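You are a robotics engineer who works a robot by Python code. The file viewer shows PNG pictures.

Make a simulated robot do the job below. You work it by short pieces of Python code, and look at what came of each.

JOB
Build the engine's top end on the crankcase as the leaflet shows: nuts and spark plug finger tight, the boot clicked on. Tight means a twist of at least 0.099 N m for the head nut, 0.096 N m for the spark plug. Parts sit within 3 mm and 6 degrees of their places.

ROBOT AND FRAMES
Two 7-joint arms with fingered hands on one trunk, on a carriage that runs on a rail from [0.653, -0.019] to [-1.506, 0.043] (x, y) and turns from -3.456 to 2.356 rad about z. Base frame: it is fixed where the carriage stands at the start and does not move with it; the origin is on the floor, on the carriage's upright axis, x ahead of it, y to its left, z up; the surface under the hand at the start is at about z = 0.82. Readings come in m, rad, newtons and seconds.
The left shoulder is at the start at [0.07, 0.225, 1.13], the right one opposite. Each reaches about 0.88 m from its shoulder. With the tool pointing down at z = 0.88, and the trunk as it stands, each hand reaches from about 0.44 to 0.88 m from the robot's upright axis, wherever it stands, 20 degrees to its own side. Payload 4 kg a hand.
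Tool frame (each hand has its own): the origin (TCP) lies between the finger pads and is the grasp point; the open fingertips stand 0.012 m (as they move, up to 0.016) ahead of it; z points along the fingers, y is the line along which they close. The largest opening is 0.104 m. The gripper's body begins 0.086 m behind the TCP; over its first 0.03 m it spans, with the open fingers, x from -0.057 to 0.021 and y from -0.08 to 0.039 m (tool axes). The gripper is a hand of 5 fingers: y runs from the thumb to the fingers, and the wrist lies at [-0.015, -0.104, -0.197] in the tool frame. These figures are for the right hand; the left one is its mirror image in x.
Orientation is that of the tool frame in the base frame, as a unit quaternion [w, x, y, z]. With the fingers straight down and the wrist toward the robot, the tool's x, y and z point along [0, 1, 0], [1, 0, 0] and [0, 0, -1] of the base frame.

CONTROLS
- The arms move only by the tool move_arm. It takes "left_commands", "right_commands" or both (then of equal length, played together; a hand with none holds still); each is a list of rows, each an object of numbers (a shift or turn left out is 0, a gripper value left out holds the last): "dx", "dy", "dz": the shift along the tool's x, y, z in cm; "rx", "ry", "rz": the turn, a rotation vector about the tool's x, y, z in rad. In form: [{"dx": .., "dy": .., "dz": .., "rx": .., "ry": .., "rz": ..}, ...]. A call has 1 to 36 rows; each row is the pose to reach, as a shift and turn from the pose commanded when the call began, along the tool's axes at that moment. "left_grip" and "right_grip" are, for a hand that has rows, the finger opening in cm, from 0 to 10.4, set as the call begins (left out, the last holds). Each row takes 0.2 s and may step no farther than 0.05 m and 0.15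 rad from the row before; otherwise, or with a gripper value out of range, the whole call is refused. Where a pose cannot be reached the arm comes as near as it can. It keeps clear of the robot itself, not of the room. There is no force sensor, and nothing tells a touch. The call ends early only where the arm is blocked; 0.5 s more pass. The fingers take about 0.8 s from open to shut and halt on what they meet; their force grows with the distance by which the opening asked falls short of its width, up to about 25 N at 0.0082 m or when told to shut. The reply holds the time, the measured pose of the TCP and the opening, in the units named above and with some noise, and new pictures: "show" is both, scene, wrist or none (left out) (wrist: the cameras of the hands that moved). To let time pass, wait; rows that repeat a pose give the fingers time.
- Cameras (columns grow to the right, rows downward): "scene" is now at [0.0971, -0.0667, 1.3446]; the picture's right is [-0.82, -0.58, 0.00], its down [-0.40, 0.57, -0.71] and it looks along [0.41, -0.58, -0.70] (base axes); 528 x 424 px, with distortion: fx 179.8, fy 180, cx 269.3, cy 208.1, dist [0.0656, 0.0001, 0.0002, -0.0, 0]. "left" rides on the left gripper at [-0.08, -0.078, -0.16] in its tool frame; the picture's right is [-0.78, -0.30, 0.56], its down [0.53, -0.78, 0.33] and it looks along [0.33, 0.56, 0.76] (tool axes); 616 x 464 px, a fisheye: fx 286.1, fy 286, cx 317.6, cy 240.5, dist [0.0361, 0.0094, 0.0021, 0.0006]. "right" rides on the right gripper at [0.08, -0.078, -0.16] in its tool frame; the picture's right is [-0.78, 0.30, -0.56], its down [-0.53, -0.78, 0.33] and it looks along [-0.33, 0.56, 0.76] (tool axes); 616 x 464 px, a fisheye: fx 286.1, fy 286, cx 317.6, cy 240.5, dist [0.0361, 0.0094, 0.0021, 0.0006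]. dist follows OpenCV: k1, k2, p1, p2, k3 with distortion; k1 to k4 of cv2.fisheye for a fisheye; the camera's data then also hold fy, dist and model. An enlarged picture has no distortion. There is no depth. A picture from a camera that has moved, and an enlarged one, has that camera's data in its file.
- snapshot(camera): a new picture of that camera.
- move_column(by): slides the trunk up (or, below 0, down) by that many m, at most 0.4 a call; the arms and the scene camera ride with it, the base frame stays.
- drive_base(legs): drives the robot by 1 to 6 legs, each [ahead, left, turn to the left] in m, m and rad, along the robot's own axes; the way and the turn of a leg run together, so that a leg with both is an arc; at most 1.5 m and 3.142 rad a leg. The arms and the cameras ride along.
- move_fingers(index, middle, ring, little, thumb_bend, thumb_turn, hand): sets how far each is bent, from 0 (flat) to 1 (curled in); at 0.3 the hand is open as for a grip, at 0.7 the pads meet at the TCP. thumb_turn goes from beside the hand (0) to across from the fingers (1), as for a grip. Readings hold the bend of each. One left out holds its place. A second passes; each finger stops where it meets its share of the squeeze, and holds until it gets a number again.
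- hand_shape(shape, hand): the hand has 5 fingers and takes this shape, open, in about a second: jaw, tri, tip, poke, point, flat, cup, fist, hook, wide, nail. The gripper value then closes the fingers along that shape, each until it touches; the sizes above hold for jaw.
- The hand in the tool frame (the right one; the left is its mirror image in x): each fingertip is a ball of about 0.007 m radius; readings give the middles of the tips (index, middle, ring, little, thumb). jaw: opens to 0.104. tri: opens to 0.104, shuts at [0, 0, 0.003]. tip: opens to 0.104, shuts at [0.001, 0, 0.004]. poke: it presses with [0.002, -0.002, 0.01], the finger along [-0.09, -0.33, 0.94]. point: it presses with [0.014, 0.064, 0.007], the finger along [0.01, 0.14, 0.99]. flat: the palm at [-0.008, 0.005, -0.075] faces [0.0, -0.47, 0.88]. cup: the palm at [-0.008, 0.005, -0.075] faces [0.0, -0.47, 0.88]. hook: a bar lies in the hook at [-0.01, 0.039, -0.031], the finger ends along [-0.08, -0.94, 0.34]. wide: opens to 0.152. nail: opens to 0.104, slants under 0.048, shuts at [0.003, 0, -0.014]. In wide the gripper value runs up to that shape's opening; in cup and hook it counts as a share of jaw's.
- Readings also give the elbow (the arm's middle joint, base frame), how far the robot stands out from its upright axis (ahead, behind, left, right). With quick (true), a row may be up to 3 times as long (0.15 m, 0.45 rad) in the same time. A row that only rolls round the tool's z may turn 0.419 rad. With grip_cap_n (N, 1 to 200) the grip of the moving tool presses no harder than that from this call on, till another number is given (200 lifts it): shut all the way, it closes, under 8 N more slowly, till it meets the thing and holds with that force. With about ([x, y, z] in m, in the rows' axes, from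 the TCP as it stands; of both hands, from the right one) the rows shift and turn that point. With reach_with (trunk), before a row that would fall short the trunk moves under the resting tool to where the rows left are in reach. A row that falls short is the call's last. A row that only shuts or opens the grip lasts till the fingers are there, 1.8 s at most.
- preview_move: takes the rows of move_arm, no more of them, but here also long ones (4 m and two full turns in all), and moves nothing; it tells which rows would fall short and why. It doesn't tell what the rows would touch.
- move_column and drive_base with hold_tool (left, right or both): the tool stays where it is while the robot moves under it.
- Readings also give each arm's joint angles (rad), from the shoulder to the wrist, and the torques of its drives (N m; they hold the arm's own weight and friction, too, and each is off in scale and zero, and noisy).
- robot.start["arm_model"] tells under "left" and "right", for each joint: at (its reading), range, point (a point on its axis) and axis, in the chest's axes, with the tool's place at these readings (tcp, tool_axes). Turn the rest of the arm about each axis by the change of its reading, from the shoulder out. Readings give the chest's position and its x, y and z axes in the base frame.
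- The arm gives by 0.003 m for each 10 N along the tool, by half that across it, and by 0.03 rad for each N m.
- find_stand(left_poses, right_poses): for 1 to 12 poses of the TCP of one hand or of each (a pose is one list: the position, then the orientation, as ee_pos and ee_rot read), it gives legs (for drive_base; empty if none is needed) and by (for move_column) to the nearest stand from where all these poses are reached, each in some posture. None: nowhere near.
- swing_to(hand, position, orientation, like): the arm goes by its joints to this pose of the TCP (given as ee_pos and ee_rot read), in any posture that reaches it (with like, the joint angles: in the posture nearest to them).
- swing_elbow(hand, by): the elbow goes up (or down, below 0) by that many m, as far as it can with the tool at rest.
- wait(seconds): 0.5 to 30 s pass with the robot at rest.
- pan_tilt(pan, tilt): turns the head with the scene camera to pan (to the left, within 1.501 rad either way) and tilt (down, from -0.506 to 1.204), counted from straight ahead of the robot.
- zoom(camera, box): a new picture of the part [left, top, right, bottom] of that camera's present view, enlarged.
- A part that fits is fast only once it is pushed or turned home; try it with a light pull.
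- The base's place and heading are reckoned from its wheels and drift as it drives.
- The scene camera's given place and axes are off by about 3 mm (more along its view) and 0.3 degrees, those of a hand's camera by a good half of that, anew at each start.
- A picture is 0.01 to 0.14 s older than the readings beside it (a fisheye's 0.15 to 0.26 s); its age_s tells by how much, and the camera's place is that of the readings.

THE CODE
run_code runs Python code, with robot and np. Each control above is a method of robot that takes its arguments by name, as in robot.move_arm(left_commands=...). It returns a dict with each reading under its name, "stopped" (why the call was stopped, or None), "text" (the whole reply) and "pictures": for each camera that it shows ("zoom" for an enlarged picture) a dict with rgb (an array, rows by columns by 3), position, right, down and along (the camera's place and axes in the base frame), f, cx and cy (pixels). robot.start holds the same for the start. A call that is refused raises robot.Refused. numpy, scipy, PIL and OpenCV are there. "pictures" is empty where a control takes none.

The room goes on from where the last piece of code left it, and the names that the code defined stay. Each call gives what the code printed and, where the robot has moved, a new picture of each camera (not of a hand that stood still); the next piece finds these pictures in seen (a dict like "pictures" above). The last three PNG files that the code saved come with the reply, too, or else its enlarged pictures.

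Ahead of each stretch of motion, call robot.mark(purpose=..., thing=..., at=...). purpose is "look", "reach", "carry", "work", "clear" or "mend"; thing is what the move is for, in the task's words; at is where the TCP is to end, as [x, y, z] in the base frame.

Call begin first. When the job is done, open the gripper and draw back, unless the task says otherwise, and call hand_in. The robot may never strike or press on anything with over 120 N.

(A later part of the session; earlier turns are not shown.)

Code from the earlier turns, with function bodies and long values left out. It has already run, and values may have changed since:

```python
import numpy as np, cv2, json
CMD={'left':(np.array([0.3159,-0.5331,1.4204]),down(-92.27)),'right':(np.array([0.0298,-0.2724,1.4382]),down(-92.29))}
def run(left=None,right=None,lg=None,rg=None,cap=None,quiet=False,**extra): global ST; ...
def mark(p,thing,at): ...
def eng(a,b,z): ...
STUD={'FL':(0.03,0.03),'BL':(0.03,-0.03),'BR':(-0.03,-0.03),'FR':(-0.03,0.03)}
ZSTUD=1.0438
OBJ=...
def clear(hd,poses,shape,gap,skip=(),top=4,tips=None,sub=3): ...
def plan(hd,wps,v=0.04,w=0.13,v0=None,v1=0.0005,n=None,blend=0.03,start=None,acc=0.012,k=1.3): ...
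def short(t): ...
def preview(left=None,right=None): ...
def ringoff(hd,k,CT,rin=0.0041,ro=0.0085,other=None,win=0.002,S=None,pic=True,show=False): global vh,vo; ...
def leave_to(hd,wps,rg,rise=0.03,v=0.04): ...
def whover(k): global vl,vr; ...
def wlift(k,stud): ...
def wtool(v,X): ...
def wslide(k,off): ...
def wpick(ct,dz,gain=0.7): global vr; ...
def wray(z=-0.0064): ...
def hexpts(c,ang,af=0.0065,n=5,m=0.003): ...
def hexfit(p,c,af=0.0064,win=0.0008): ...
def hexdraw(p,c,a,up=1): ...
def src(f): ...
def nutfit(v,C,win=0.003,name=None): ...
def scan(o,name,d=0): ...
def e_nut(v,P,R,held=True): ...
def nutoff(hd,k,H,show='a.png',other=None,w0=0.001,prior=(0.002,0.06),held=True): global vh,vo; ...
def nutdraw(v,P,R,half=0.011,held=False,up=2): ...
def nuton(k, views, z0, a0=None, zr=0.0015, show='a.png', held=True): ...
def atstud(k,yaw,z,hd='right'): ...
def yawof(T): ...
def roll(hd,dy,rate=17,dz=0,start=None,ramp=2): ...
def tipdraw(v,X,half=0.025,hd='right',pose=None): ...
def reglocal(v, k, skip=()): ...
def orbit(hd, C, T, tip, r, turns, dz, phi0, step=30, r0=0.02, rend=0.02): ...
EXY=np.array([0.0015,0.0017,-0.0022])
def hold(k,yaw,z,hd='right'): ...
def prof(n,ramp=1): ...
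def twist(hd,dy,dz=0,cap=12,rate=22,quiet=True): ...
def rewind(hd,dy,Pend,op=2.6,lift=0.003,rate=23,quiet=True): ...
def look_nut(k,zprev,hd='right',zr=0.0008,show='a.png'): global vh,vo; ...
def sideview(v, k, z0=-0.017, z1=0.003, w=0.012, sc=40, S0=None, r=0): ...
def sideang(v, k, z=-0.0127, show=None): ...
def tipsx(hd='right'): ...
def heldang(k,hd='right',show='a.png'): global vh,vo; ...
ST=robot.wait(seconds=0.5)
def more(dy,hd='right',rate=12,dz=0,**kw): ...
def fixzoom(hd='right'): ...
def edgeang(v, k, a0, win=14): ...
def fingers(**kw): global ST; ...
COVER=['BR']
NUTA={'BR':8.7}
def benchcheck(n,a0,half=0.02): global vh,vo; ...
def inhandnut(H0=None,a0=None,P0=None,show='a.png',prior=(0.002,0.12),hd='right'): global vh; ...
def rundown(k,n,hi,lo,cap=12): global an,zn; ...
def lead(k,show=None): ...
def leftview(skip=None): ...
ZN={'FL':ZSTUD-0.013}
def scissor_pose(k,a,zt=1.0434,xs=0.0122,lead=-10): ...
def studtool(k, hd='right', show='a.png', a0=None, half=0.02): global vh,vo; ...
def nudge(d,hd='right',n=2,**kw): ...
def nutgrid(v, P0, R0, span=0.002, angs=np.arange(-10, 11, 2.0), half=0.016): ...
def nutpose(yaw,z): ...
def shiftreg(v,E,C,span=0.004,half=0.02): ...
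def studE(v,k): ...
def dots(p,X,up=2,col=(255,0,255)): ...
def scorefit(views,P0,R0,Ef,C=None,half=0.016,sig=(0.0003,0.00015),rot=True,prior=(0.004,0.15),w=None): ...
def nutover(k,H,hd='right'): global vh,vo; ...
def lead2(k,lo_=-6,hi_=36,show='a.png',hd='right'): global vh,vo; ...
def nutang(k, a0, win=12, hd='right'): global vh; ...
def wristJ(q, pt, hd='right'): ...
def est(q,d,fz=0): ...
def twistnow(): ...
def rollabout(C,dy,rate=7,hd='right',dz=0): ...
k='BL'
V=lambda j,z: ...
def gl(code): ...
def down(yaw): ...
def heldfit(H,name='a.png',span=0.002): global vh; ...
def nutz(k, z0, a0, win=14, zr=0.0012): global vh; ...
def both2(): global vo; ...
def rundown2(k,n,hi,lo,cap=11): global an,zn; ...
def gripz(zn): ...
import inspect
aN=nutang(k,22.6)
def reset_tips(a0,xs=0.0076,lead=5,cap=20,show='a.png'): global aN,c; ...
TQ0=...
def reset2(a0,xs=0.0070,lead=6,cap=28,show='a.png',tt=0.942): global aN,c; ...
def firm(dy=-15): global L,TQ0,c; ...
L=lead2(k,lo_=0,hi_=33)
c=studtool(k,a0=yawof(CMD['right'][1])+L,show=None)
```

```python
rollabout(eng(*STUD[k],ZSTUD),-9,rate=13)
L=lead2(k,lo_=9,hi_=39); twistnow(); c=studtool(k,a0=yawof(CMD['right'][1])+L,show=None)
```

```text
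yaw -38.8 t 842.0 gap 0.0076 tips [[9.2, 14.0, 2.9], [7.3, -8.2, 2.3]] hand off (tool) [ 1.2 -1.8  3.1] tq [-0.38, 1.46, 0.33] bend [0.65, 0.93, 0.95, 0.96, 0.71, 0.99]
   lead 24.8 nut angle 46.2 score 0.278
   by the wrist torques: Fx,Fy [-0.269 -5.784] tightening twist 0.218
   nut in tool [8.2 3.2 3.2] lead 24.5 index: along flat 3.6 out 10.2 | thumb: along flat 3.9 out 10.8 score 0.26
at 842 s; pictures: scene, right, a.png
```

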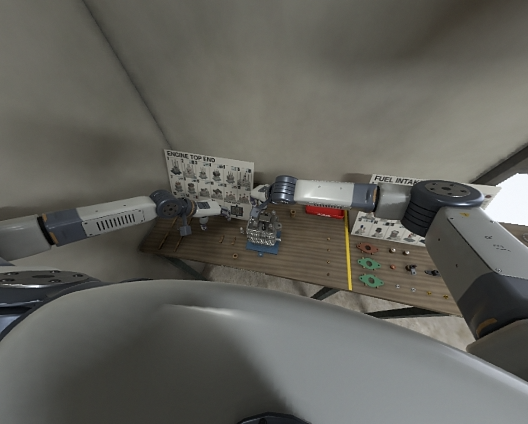

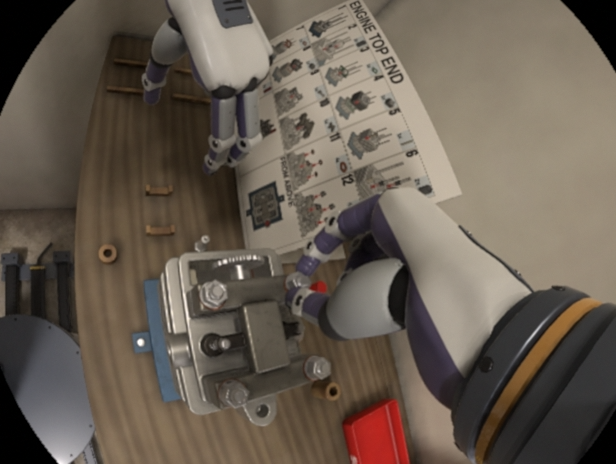

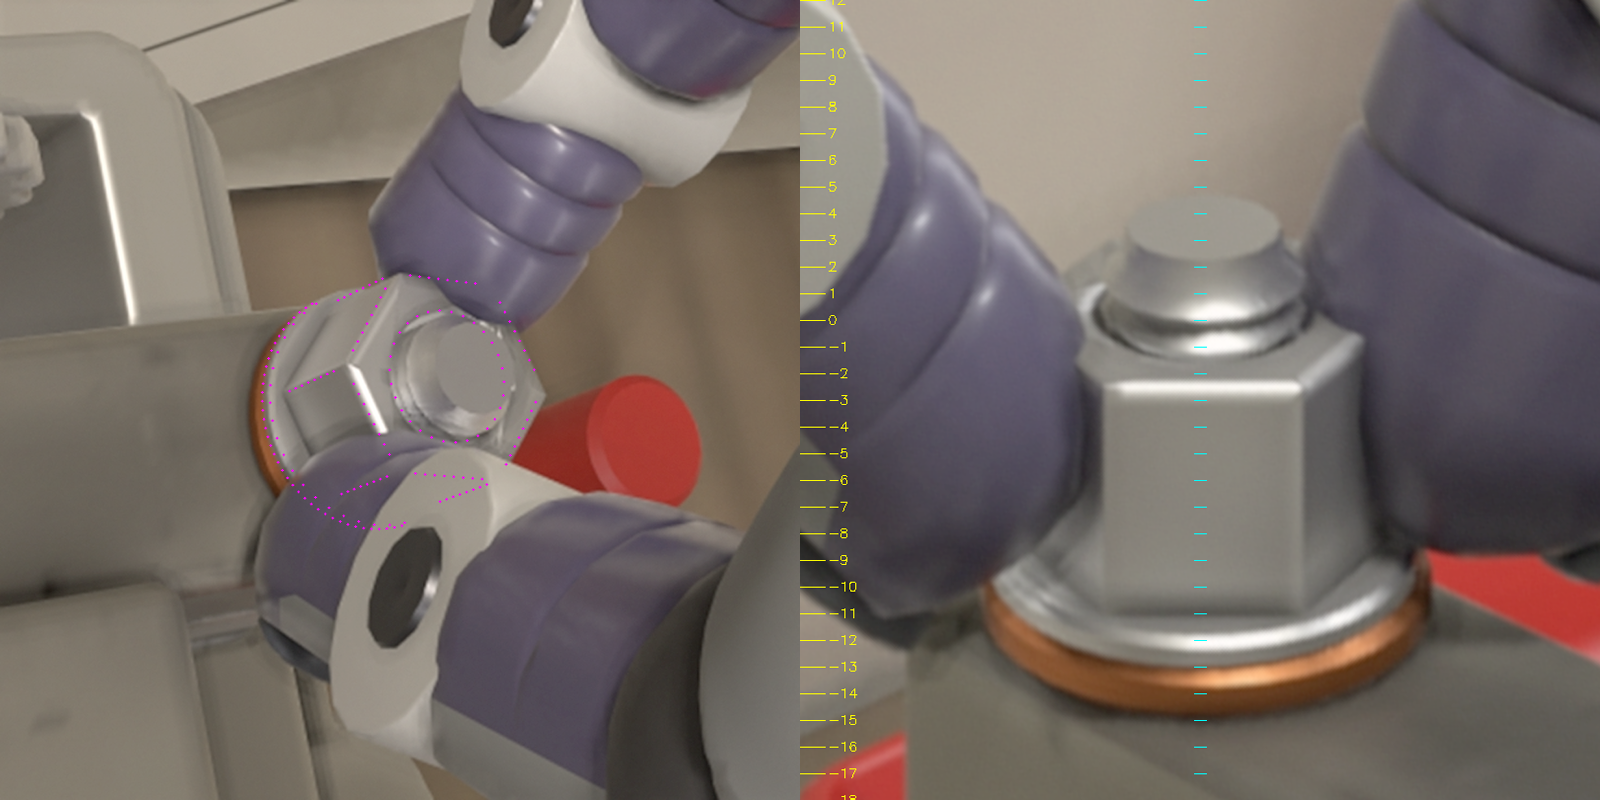

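```python
fingers(index=0.605,thumb_bend=0.60,thumb_turn=0.942)
aN=nutang(k,-15.); c=studtool(k,a0=aN)
NUTA['BL']=aN%60; ZN['BL']=ZSTUD-0.0131
print([ (o[0] if isinstance(o,(list,tuple)) else o) for o in OBJ] if not isinstance(OBJ,dict) else list(OBJ))
```

```text
{'index': 0.605, 'thumb_bend': 0.6, 'thumb_turn': 0.942, 'hand': 'right'} t 843.4 None gap 0.0242 shape fingers tips [[6.5, 20.0, 3.4], [5.4, -18.9, 3.0]] hand off (tool) [2.2 0.4 3.6] tq [-0.1, 0.51, 0.16] bend [0.6, 0.93, 0.95, 0.96, 0.6, 0.98]
   nut angle -20.1 score 0.417
   nut in tool [ 7.9 -3.   2.1] lead 18.8 index: along flat 8.7 out 21.4 | thumb: along flat 2.8 out 15.8 score 0.38
['table', 'wall', 'backwall', 'base', 'case', 'crank', 'holder', 'plug', 'guidehold', 'boot', 'tray', 'bat1', 'bat2', 'bat3', 'studFL', 'studBL', 'studBR', 'studFR', 'peg0', 'peg1', 'peg2', 'peg3', 'leaflet', 'leaflet2', 'cylinder', 'cyltop', 'guide', 'head', 'headtop', 'boss', 'headport', 'pedFL', 'pedBL', 'pedBR', 'pedFR', 'cam', 'sprocket', 'railL', 'railR', 'bridge', 'adjust', 'nutFL', 'nutBR', 'nutFR']
at 843 s; pictures: scene, right, a.png
```

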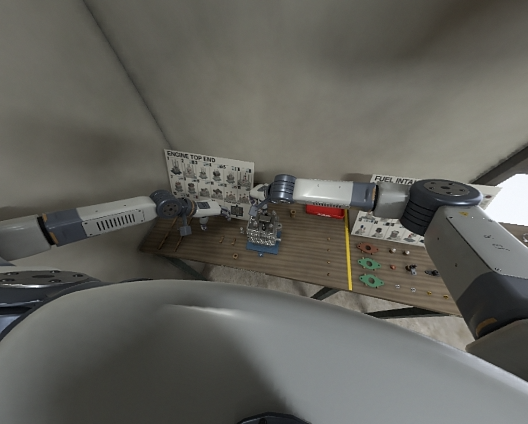

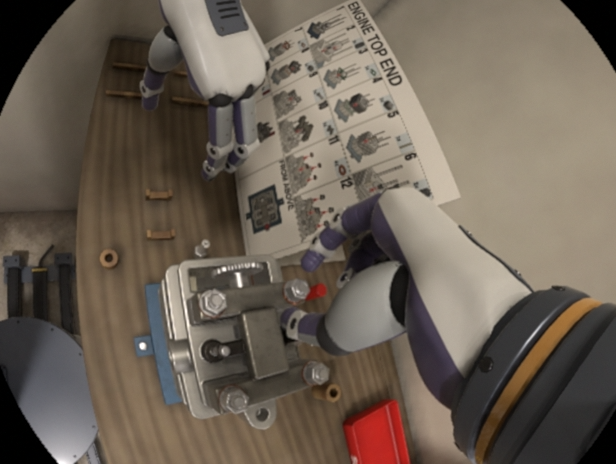

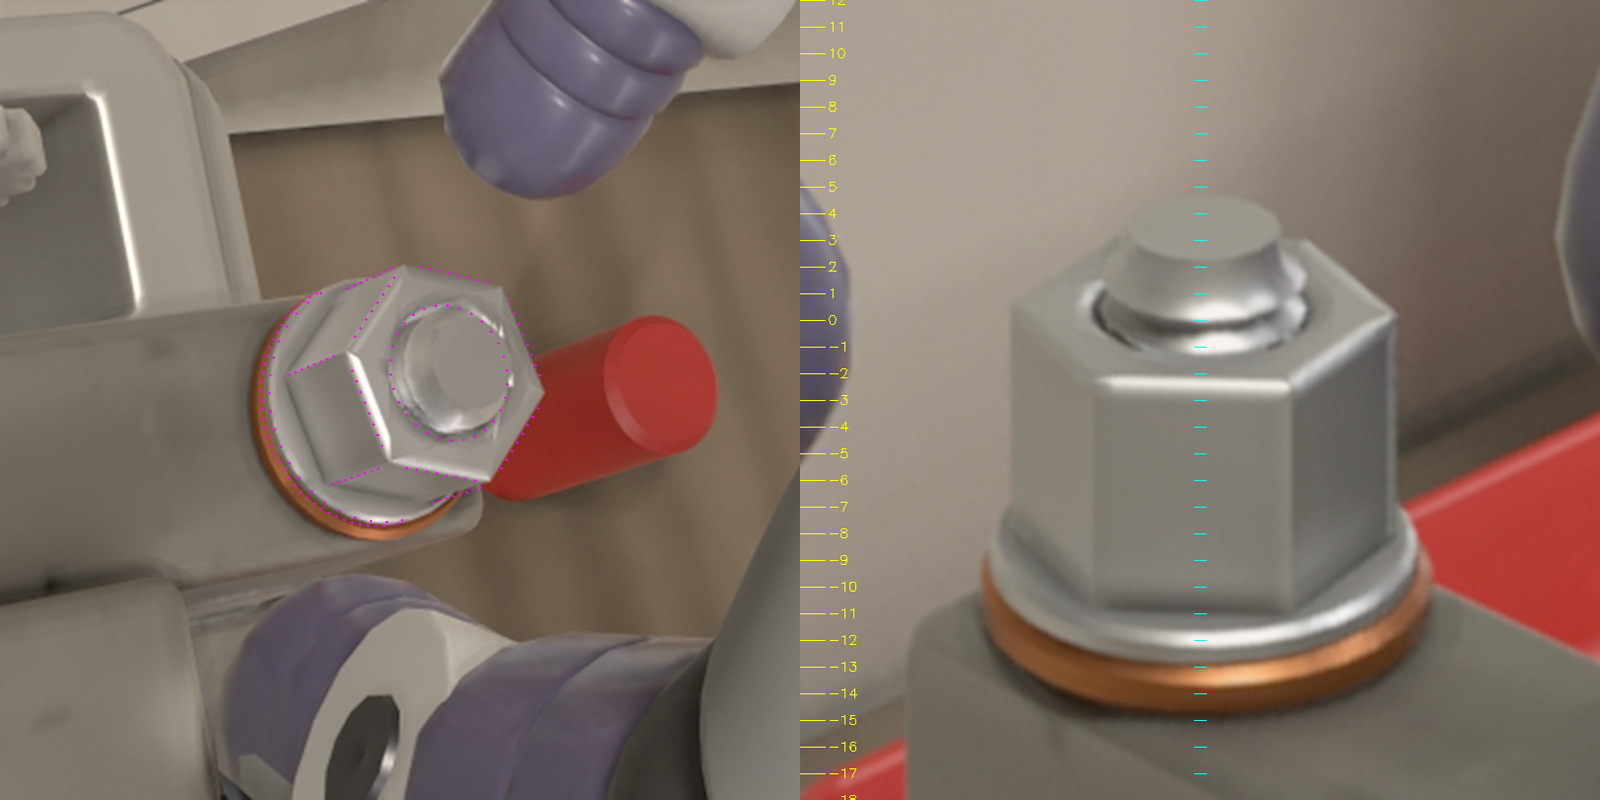

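```python
COVER.append('BL')
o=OBJ['nutFL']; print(o, OBJ['adjust'], OBJ['sprocket'])
tp=np.array(ST['right_fingertips']); print(np.round(tp*1000,1))
def nutpath(k2,a,lead=6,xs=0.0072,rise=0.024):
    P,T=CMD['right']; Ps,Ts=scissor_pose(k2,a,zt=1.0430,xs=xs,lead=lead)
    return plan('right',[(P+[0,0,rise],T,0.012),(Ps+[0,0,rise],Ts,0.012),(Ps,Ts)],v=0.03,w=0.13,v0=0.005,acc=0.008)
for k2,a in [('BR',8.7),('BR',8.7-60),('FR',0.3),('FR',0.3-60),('FR',60.3),('FL',24.2),('FL',24.2-60),('FL',24.2-120)]:
    ps=[scissor_pose(k2,a-d,zt=1.0430,xs=0.0072,lead=6) for d in (0,15,30,45)]
    ps=[(P+EXY,T) for P,T in ps]
    print(k2,round(a),clear('right',ps,'tip',0.024,skip=('nut'+k2,'stud'+k2),tips=tp))
```

```text
('cyl', array([ 0.5158, -0.4341]), 0.008, 1.03, 1.0416) ('box', array([ 0.4851, -0.4633,  1.0266]), array([[ 0.9997,  0.025 ,  0.    ],
       [-0.025 ,  0.9997, -0.    ],
       [-0.    ,  0.    ,  1.    ]]), array([0.004, 0.031, 0.007])) ('box', array([ 0.5408, -0.4659,  1.0075]), array([[ 0.9997,  0.025 ,  0.    ],
       [-0.025 ,  0.9997, -0.    ],
       [-0.    ,  0.    ,  1.    ]]), array([0.002 , 0.015 , 0.0192]))
[[  6.5  20.    3.4]
 [ -7.4  -3.1 -47.8]
 [-24.2  -6.8 -56.3]
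 [-35.9  -8.8 -62.3]
 [  5.4 -18.9   3. ]]
BR 9 [(1.5, 'adjust', 'f0'), (5.4, 'railR', 'thumb'), (10.3, 'bridge', 'f0'), (16.1, 'cam', 'thumb')]
BR -51 [(1.2, 'bridge', 'thumb'), (3.4, 'railR', 'thumb'), (13.7, 'cam', 'thumb'), (15.9, 'adjust', 'f0')]
FR 0 [(-0.8, 'bridge', 'f0'), (1.6, 'adjust', 'f0'), (3.7, 'railR', 'f0'), (13.4, 'cam', 'f0')]
FR -60 [(-1.0, 'bridge', 'f0'), (3.0, 'railR', 'f0'), (11.9, 'adjust', 'f0'), (13.3, 'cam', 'f0')]
FR 60 [(1.9, 'adjust', 'f0'), (3.4, 'railR', 'thumb'), (10.4, 'bridge', 'thumb'), (13.9, 'cam', 'thumb')]
FL 24 [(2.6, 'adjust', 'thumb'), (4.0, 'bridge', 'thumb'), (6.4, 'railL', 'thumb'), (8.7, 'sprocket', 'f0')]
FL -36 [(2.9, 'bridge', 'f0'), (3.0, 'railL', 'f0'), (8.7, 'adjust', 'thumb'), (8.8, 'sprocket', 'f0')]
FL -96 [(-1.0, 'bridge', 'f0'), (3.0, 'railL', 'f0'), (3.9, 'adjust', 'f0'), (13.3, 'cam', 'f0')]
at 843 s; pictures: none, as the robot has not moved
```

```python
k='BR'; aN=8.7
ps=nutpath(k,aN); print(len(ps),clear('right',[(P+EXY,T) for P,T in ps],'tip',0.024,tips=tp)); print(short('right',ps) if 'short' in globals() else '')
mark('reach','head nut',ps[-1][0]+EXY)
run(right=ps,cap=28,quiet=True)
aN=nutang(k,aN); c=studtool(k,a0=aN); print(tipsx(),ST['t'])
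```

```text
11 [(1.5, 'adjust', 'f0'), (4.0, 'nutBR', 'thumb'), (7.4, 'railR', 'thumb'), (8.0, 'studBR', 'thumb')]
Traceback (most recent call last):
  File "code481", line 2, in <module>
    ps=nutpath(k,aN); print(len(ps),clear('right',[(P+EXY,T) for P,T in ps],'tip',0.024,tips=tp)); print(short('right',ps) if 'short' in globals() else '')
                                                                                                         ~~~~~^^^^^^^^^^^^
TypeError: short() takes 1 positional argument but 2 were given
at 843 s; pictures: none, as the robot has not moved
```

```python
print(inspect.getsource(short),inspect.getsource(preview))
mark('reach','head nut',ps[-1][0]+EXY)
run(right=ps,cap=28,quiet=True)
aN=nutang(k,aN); c=studtool(k,a0=aN); print(tipsx(),ST['t'])
```

```text
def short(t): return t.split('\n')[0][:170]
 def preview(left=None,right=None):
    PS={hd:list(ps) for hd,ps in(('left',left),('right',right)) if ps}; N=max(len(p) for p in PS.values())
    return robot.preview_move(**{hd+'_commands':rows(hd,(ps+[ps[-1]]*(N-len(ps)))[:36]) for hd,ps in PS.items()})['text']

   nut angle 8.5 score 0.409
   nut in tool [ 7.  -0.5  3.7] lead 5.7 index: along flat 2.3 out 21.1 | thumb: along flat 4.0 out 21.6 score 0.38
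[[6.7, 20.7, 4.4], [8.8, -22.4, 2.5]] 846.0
at 846 s; pictures: scene, right, a.png
```

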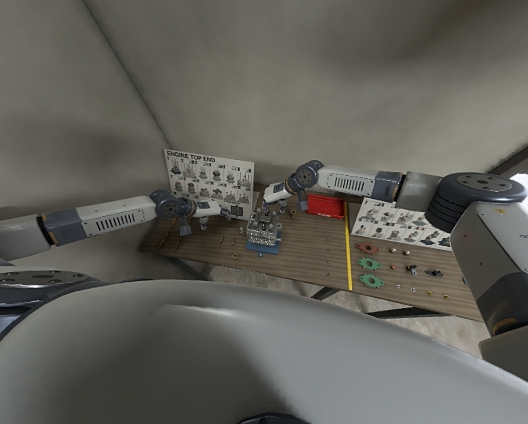

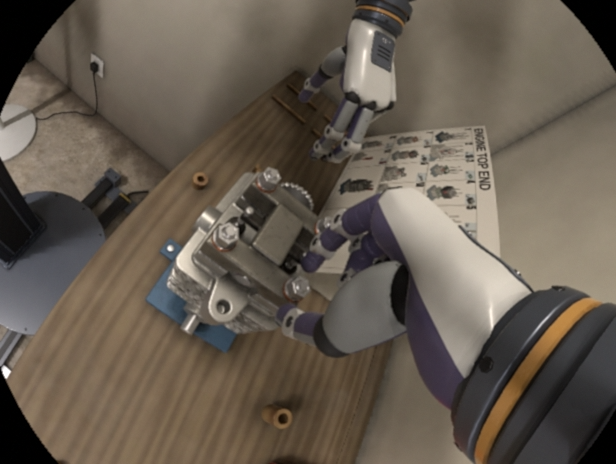

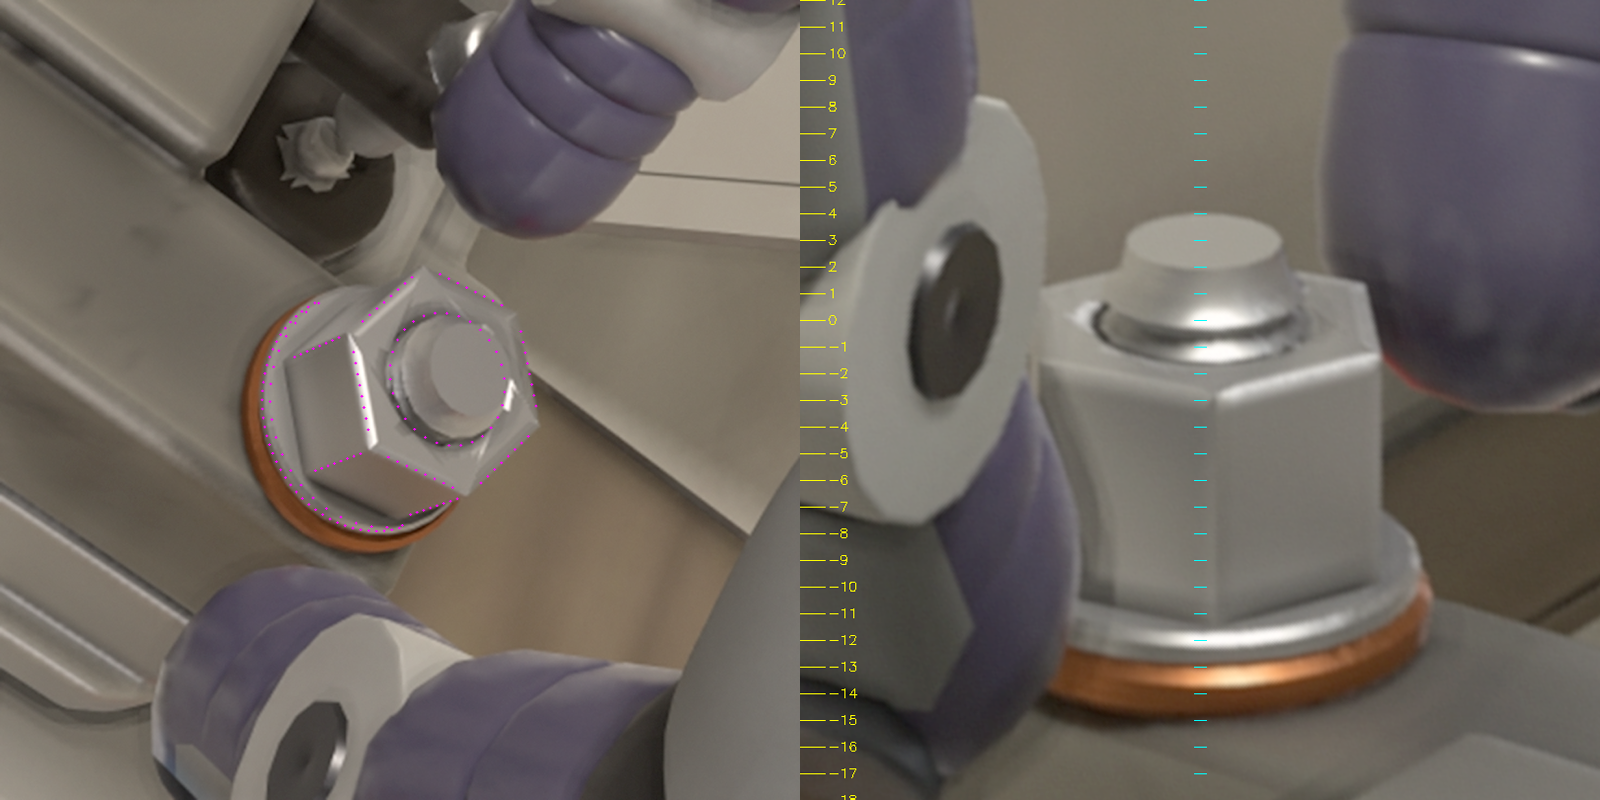

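```python
def state(lo_=0,hi_=39):
    global L,c
    L=lead2(k,lo_=lo_,hi_=hi_); twistnow(); c=studtool(k,a0=yawof(CMD['right'][1])+L,show=None)
mark('work','head nut',CMD['right'][0]+EXY)
TQ0=np.array(ST['right_joint torques'][4:]); print(TQ0)
fingers(index=0.78,thumb_bend=0.78)
rollabout(eng(*STUD[k],ZSTUD),-20,rate=10); state()
```

```text
[0.25 0.45 0.12]
{'index': 0.78, 'thumb_bend': 0.78, 'hand': 'right'} t 847.1 None gap 0.0076 shape fingers tips [[7.8, 14.2, 1.9], [10.1, -7.6, 3.1]] hand off (tool) [-1.3 -2.1  3.2] tq [0.76, 1.09, 0.27] bend [0.67, 0.93, 0.95, 0.96, 0.69, 0.97]
yaw -17.3 t 848.0 gap 0.006 tips [[6.7, 11.1, 1.8], [12.0, -7.6, 1.1]] hand off (tool) [-4.5 -2.7  2.5] tq [0.93, 1.86, 0.64] bend [0.69, 0.93, 0.95, 0.96, 0.69, 0.96]
   lead 12.0 nut angle 54.6 score 0.279
   by the wrist torques: Fx,Fy [-3.581 -6.939] tightening twist 0.332
   nut in tool [9.4 2.6 3.4] lead 12.1 index: along flat 4.4 out 7.8 | thumb: along flat 4.7 out 9.4 score 0.28
at 848 s; pictures: scene, right, a.png
```

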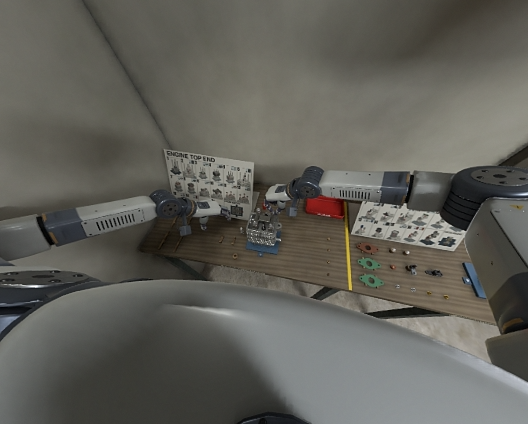

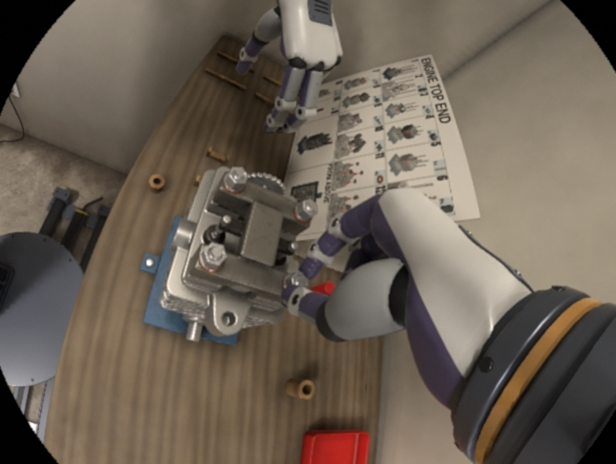

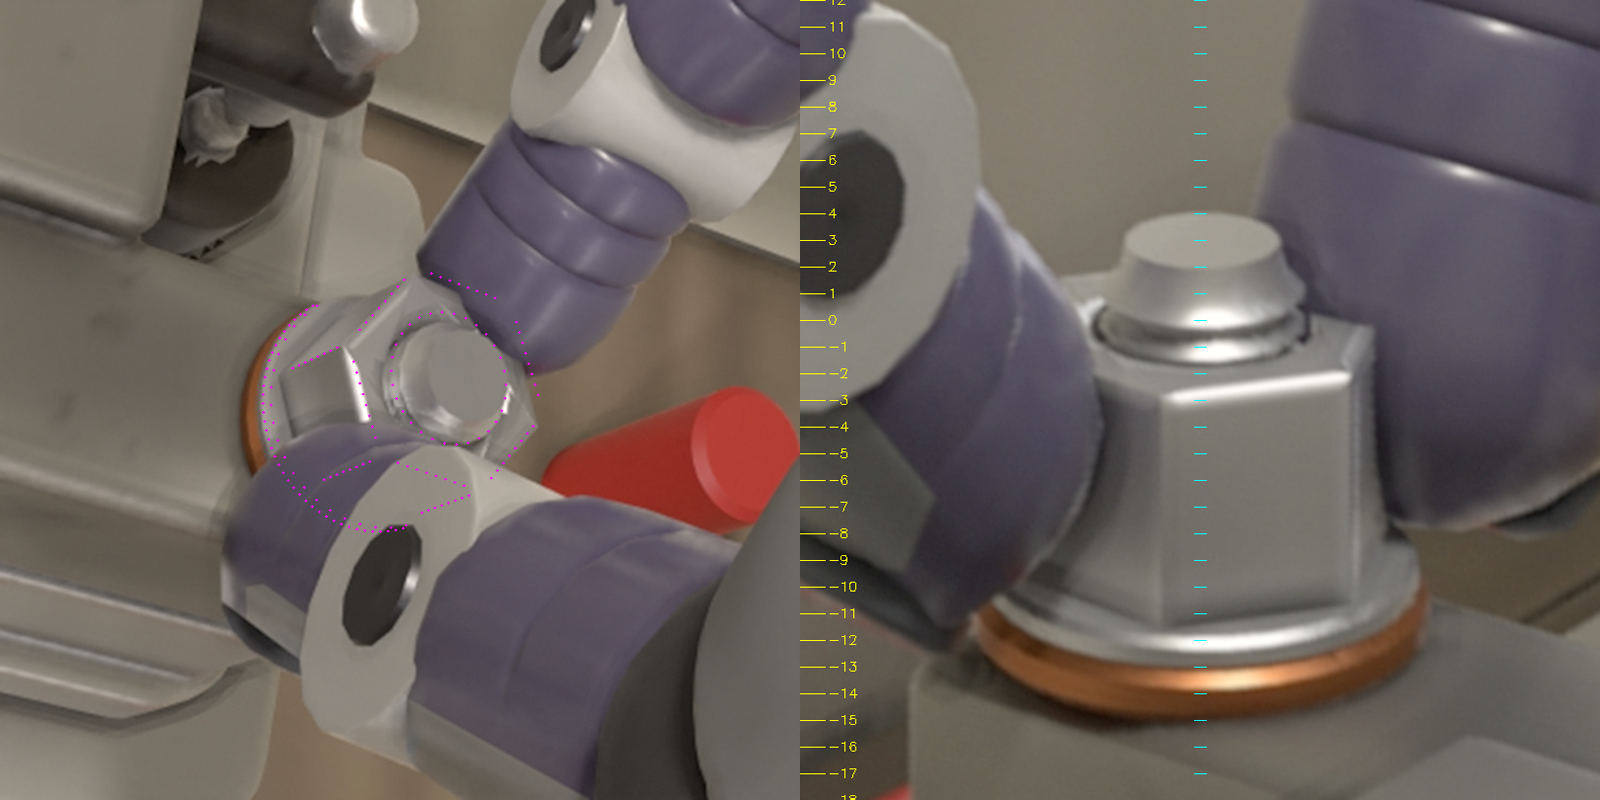

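```python
reset2(-6.,xs=0.0068,lead=5)
```

```text
{'index': 0.605, 'thumb_bend': 0.6, 'thumb_turn': 0.942, 'hand': 'right'} t 849.5 None gap 0.0278 shape fingers tips [[5.7, 20.5, 3.8], [8.5, -22.6, 2.3]] hand off (tool) [-0.8  1.5  1.8] tq [0.06, 0.66, 0.06] bend [0.6, 0.93, 0.95, 0.96, 0.6, 0.97]
   nut angle -7.4 score 0.398
   nut in tool [ 7.1 -1.9  3.5] lead 10.1 index: along flat 5.3 out 21.8 | thumb: along flat 5.0 out 20.2 score 0.36
[ 0.34 -1.28  0.  ]
   nut in tool [7.2 1.  4.8] lead 5.1 index: along flat 3.2 out 19.2 | thumb: along flat 3.4 out 23.4 score 0.36
[[5.7, 20.5, 3.8], [8.5, -22.6, 2.3]]
at 850 s; pictures: scene, right, a.png
```

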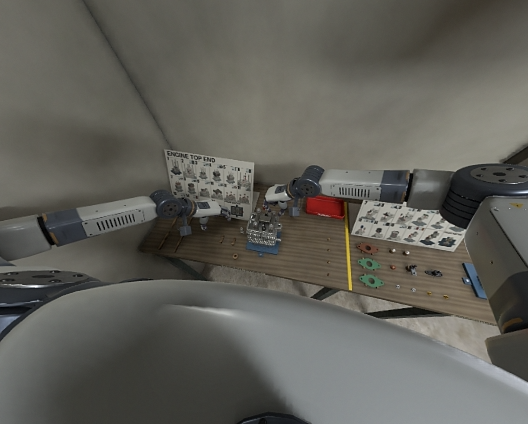

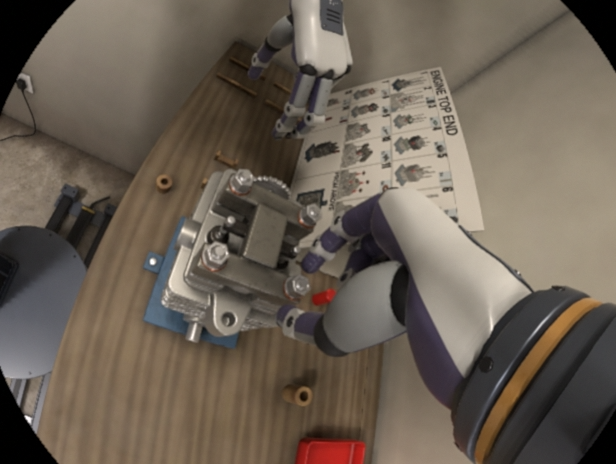

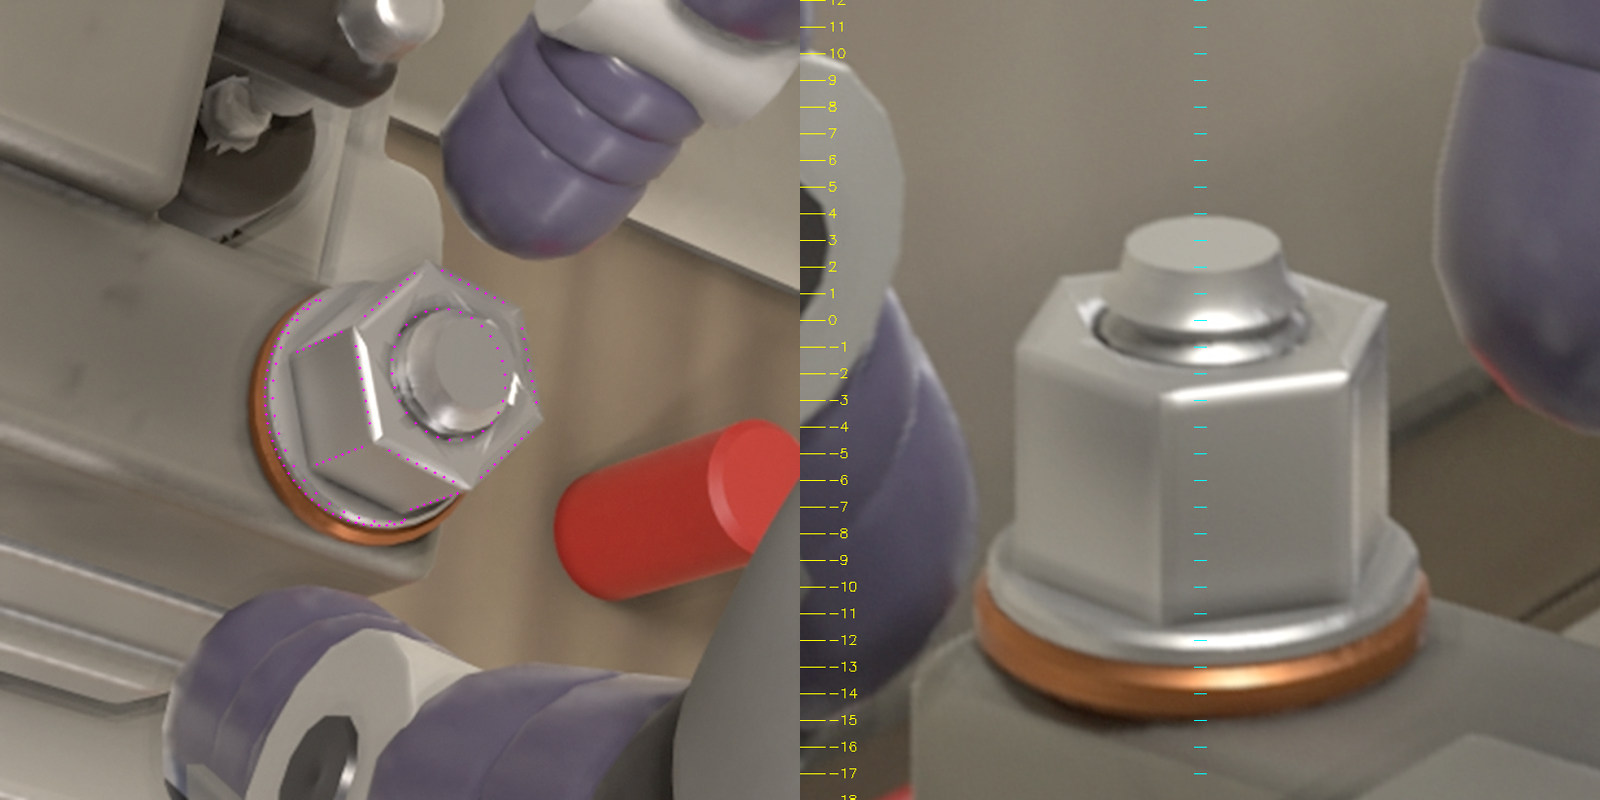

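```python
TQ0=np.array(ST['right_joint torques'][4:]); print(TQ0)
fingers(index=0.78,thumb_bend=0.78,thumb_turn=0.955)
rollabout(eng(*STUD[k],ZSTUD),-20,rate=10); state()
```

```text
[0.16 0.56 0.05]
{'index': 0.78, 'thumb_bend': 0.78, 'thumb_turn': 0.955, 'hand': 'right'} t 851.5 None gap 0.007 shape fingers tips [[9.9, 14.2, 4.0], [8.9, -7.0, 1.8]] hand off (tool) [-1.9 -0.8  2.3] tq [0.62, 1.31, 0.25] bend [0.65, 0.93, 0.95, 0.96, 0.69, 0.98]
yaw -32.4 t 852.4 gap 0.007 tips [[10.7, 14.8, 4.0], [5.0, -7.3, 1.6]] hand off (tool) [ 0.3 -1.8  2.4] tq [-0.11, 1.19, 0.31] bend [0.64, 0.93, 0.95, 0.96, 0.69, 1.0]
   lead 24.8 nut angle 52.8 score 0.298
   by the wrist torques: Fx,Fy [ 0.378 -4.63 ] tightening twist 0.236
   nut in tool [8.5 3.2 3.3] lead 24.3 index: along flat 2.7 out 11.5 | thumb: along flat 1.2 out 11.0 score 0.28
at 852 s; pictures: scene, right, a.png
```

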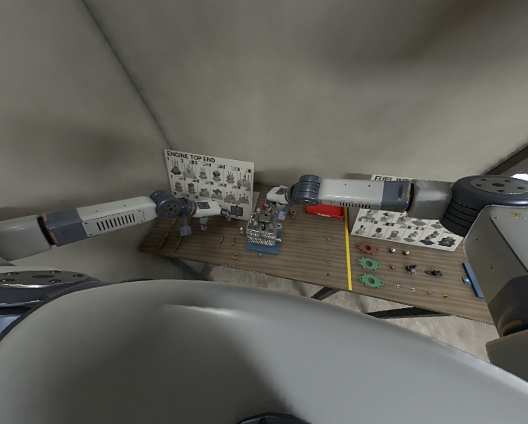

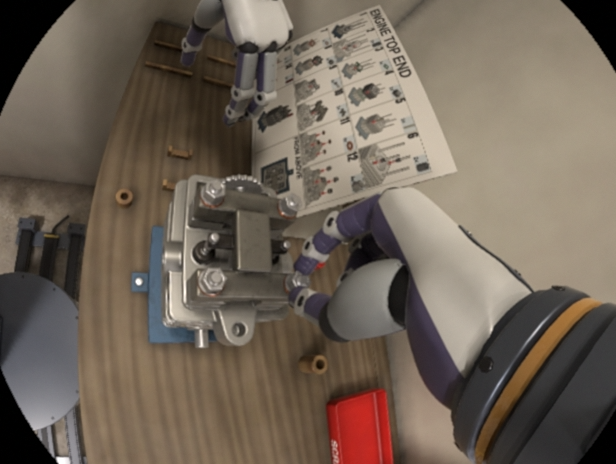

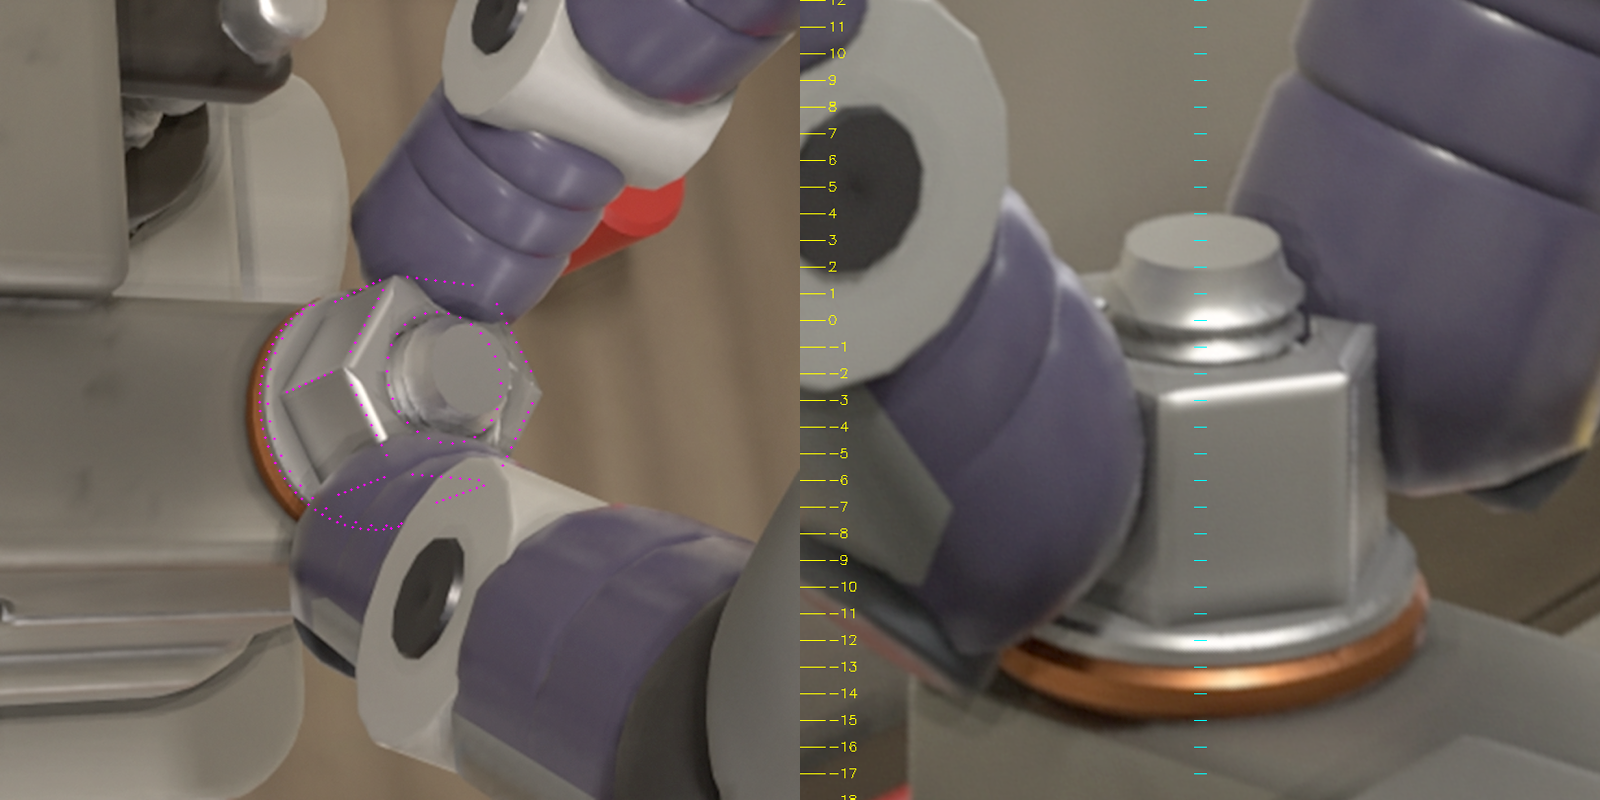

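```python
rollabout(eng(*STUD[k],ZSTUD),-10,rate=10); state(9,48)
```

```text
yaw -42.4 t 853.0 gap 0.0078 tips [[10.7, 14.8, 4.0], [3.0, -5.7, 1.9]] hand off (tool) [-0.2 -1.8  1.8] tq [-0.32, 1.01, 0.26] bend [0.64, 0.93, 0.95, 0.96, 0.69, 1.0]
   lead 30.0 nut angle 47.9 score 0.3
   by the wrist torques: Fx,Fy [ 0.428 -4.607] tightening twist 0.176
   nut in tool [7.4 3.8 4.6] lead 29.7 index: along flat 2.6 out 11.1 | thumb: along flat 0.9 out 10.5 score 0.28
at 853 s; pictures: scene, right, a.png
```

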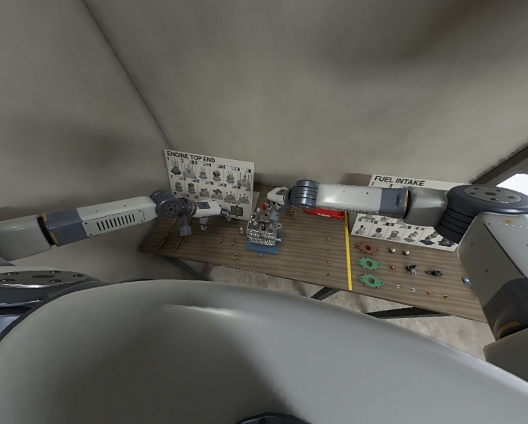

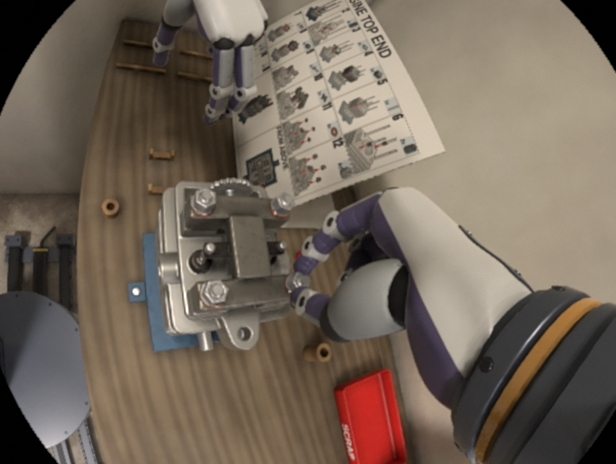

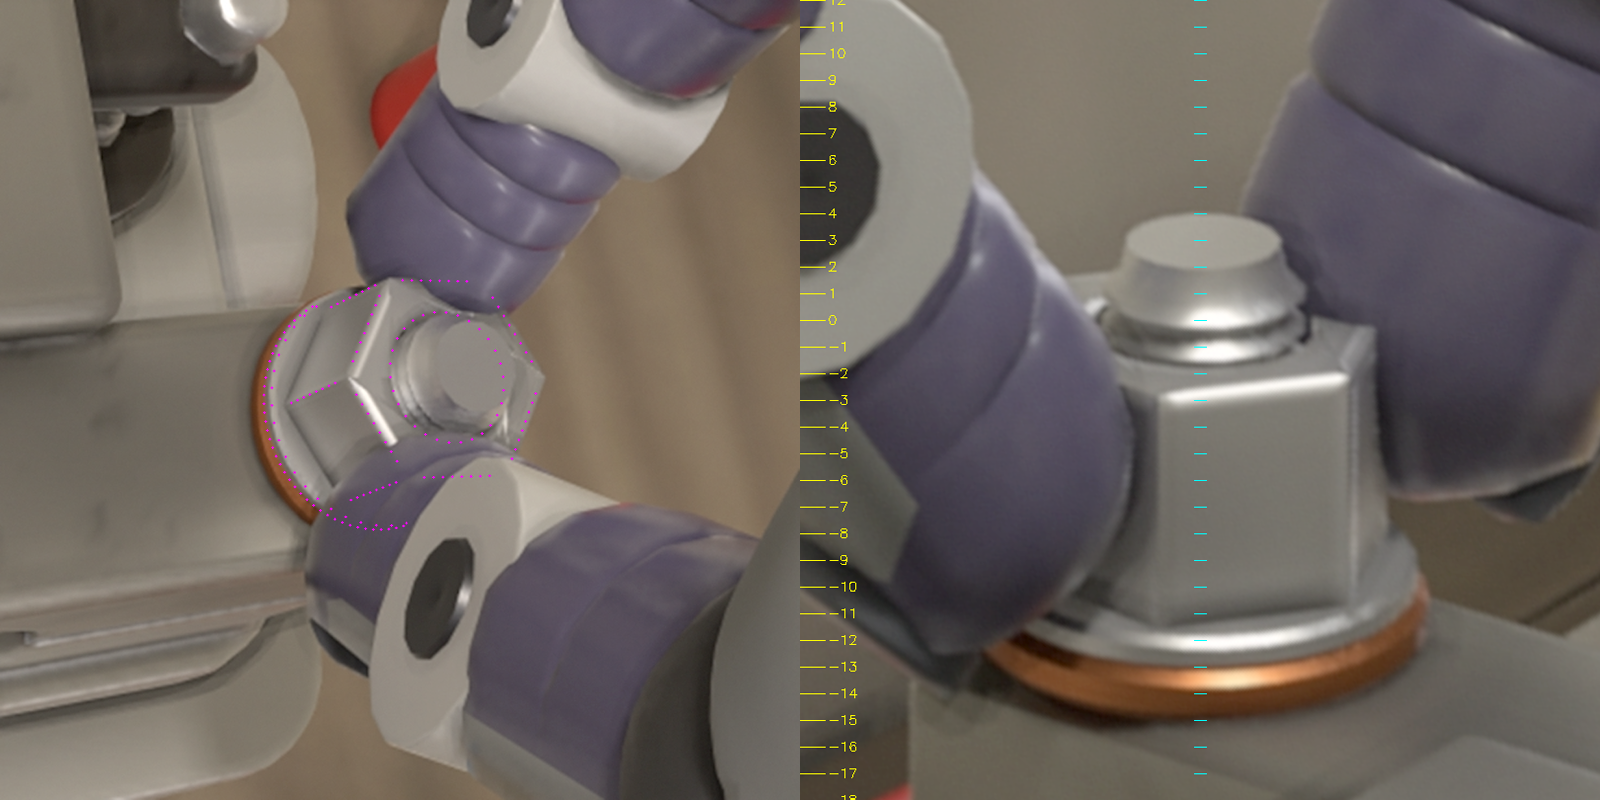

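```python
rollabout(eng(*STUD[k],ZSTUD),-12,rate=12); state(21,57); print(np.round(ST['right_fingertips'],4))
```

```text
yaw -54.4 t 853.7 gap 0.0025 tips [[10.0, 12.6, 3.0], [3.7, -2.9, 1.4]] hand off (tool) [-4.5 -0.6  2.2] tq [-0.12, 1.8, 0.54] bend [0.67, 0.93, 0.95, 0.96, 0.71, 1.0]
   lead 45.8 nut angle 51.2 score 0.327
   by the wrist torques: Fx,Fy [-4.481 -5.879] tightening twist 0.279
   nut in tool [10.6  1.7  1.9] lead -14.1 index: along flat -2.1 out 10.8 | thumb: along flat -7.8 out 2.7 score 0.32
[[ 0.01    0.0126  0.003 ]
 [-0.0074 -0.0031 -0.0478]
 [-0.0242 -0.0068 -0.0563]
 [-0.0359 -0.0088 -0.0623]
 [ 0.0037 -0.0029  0.0014]]
at 854 s; pictures: scene, right, a.png
```

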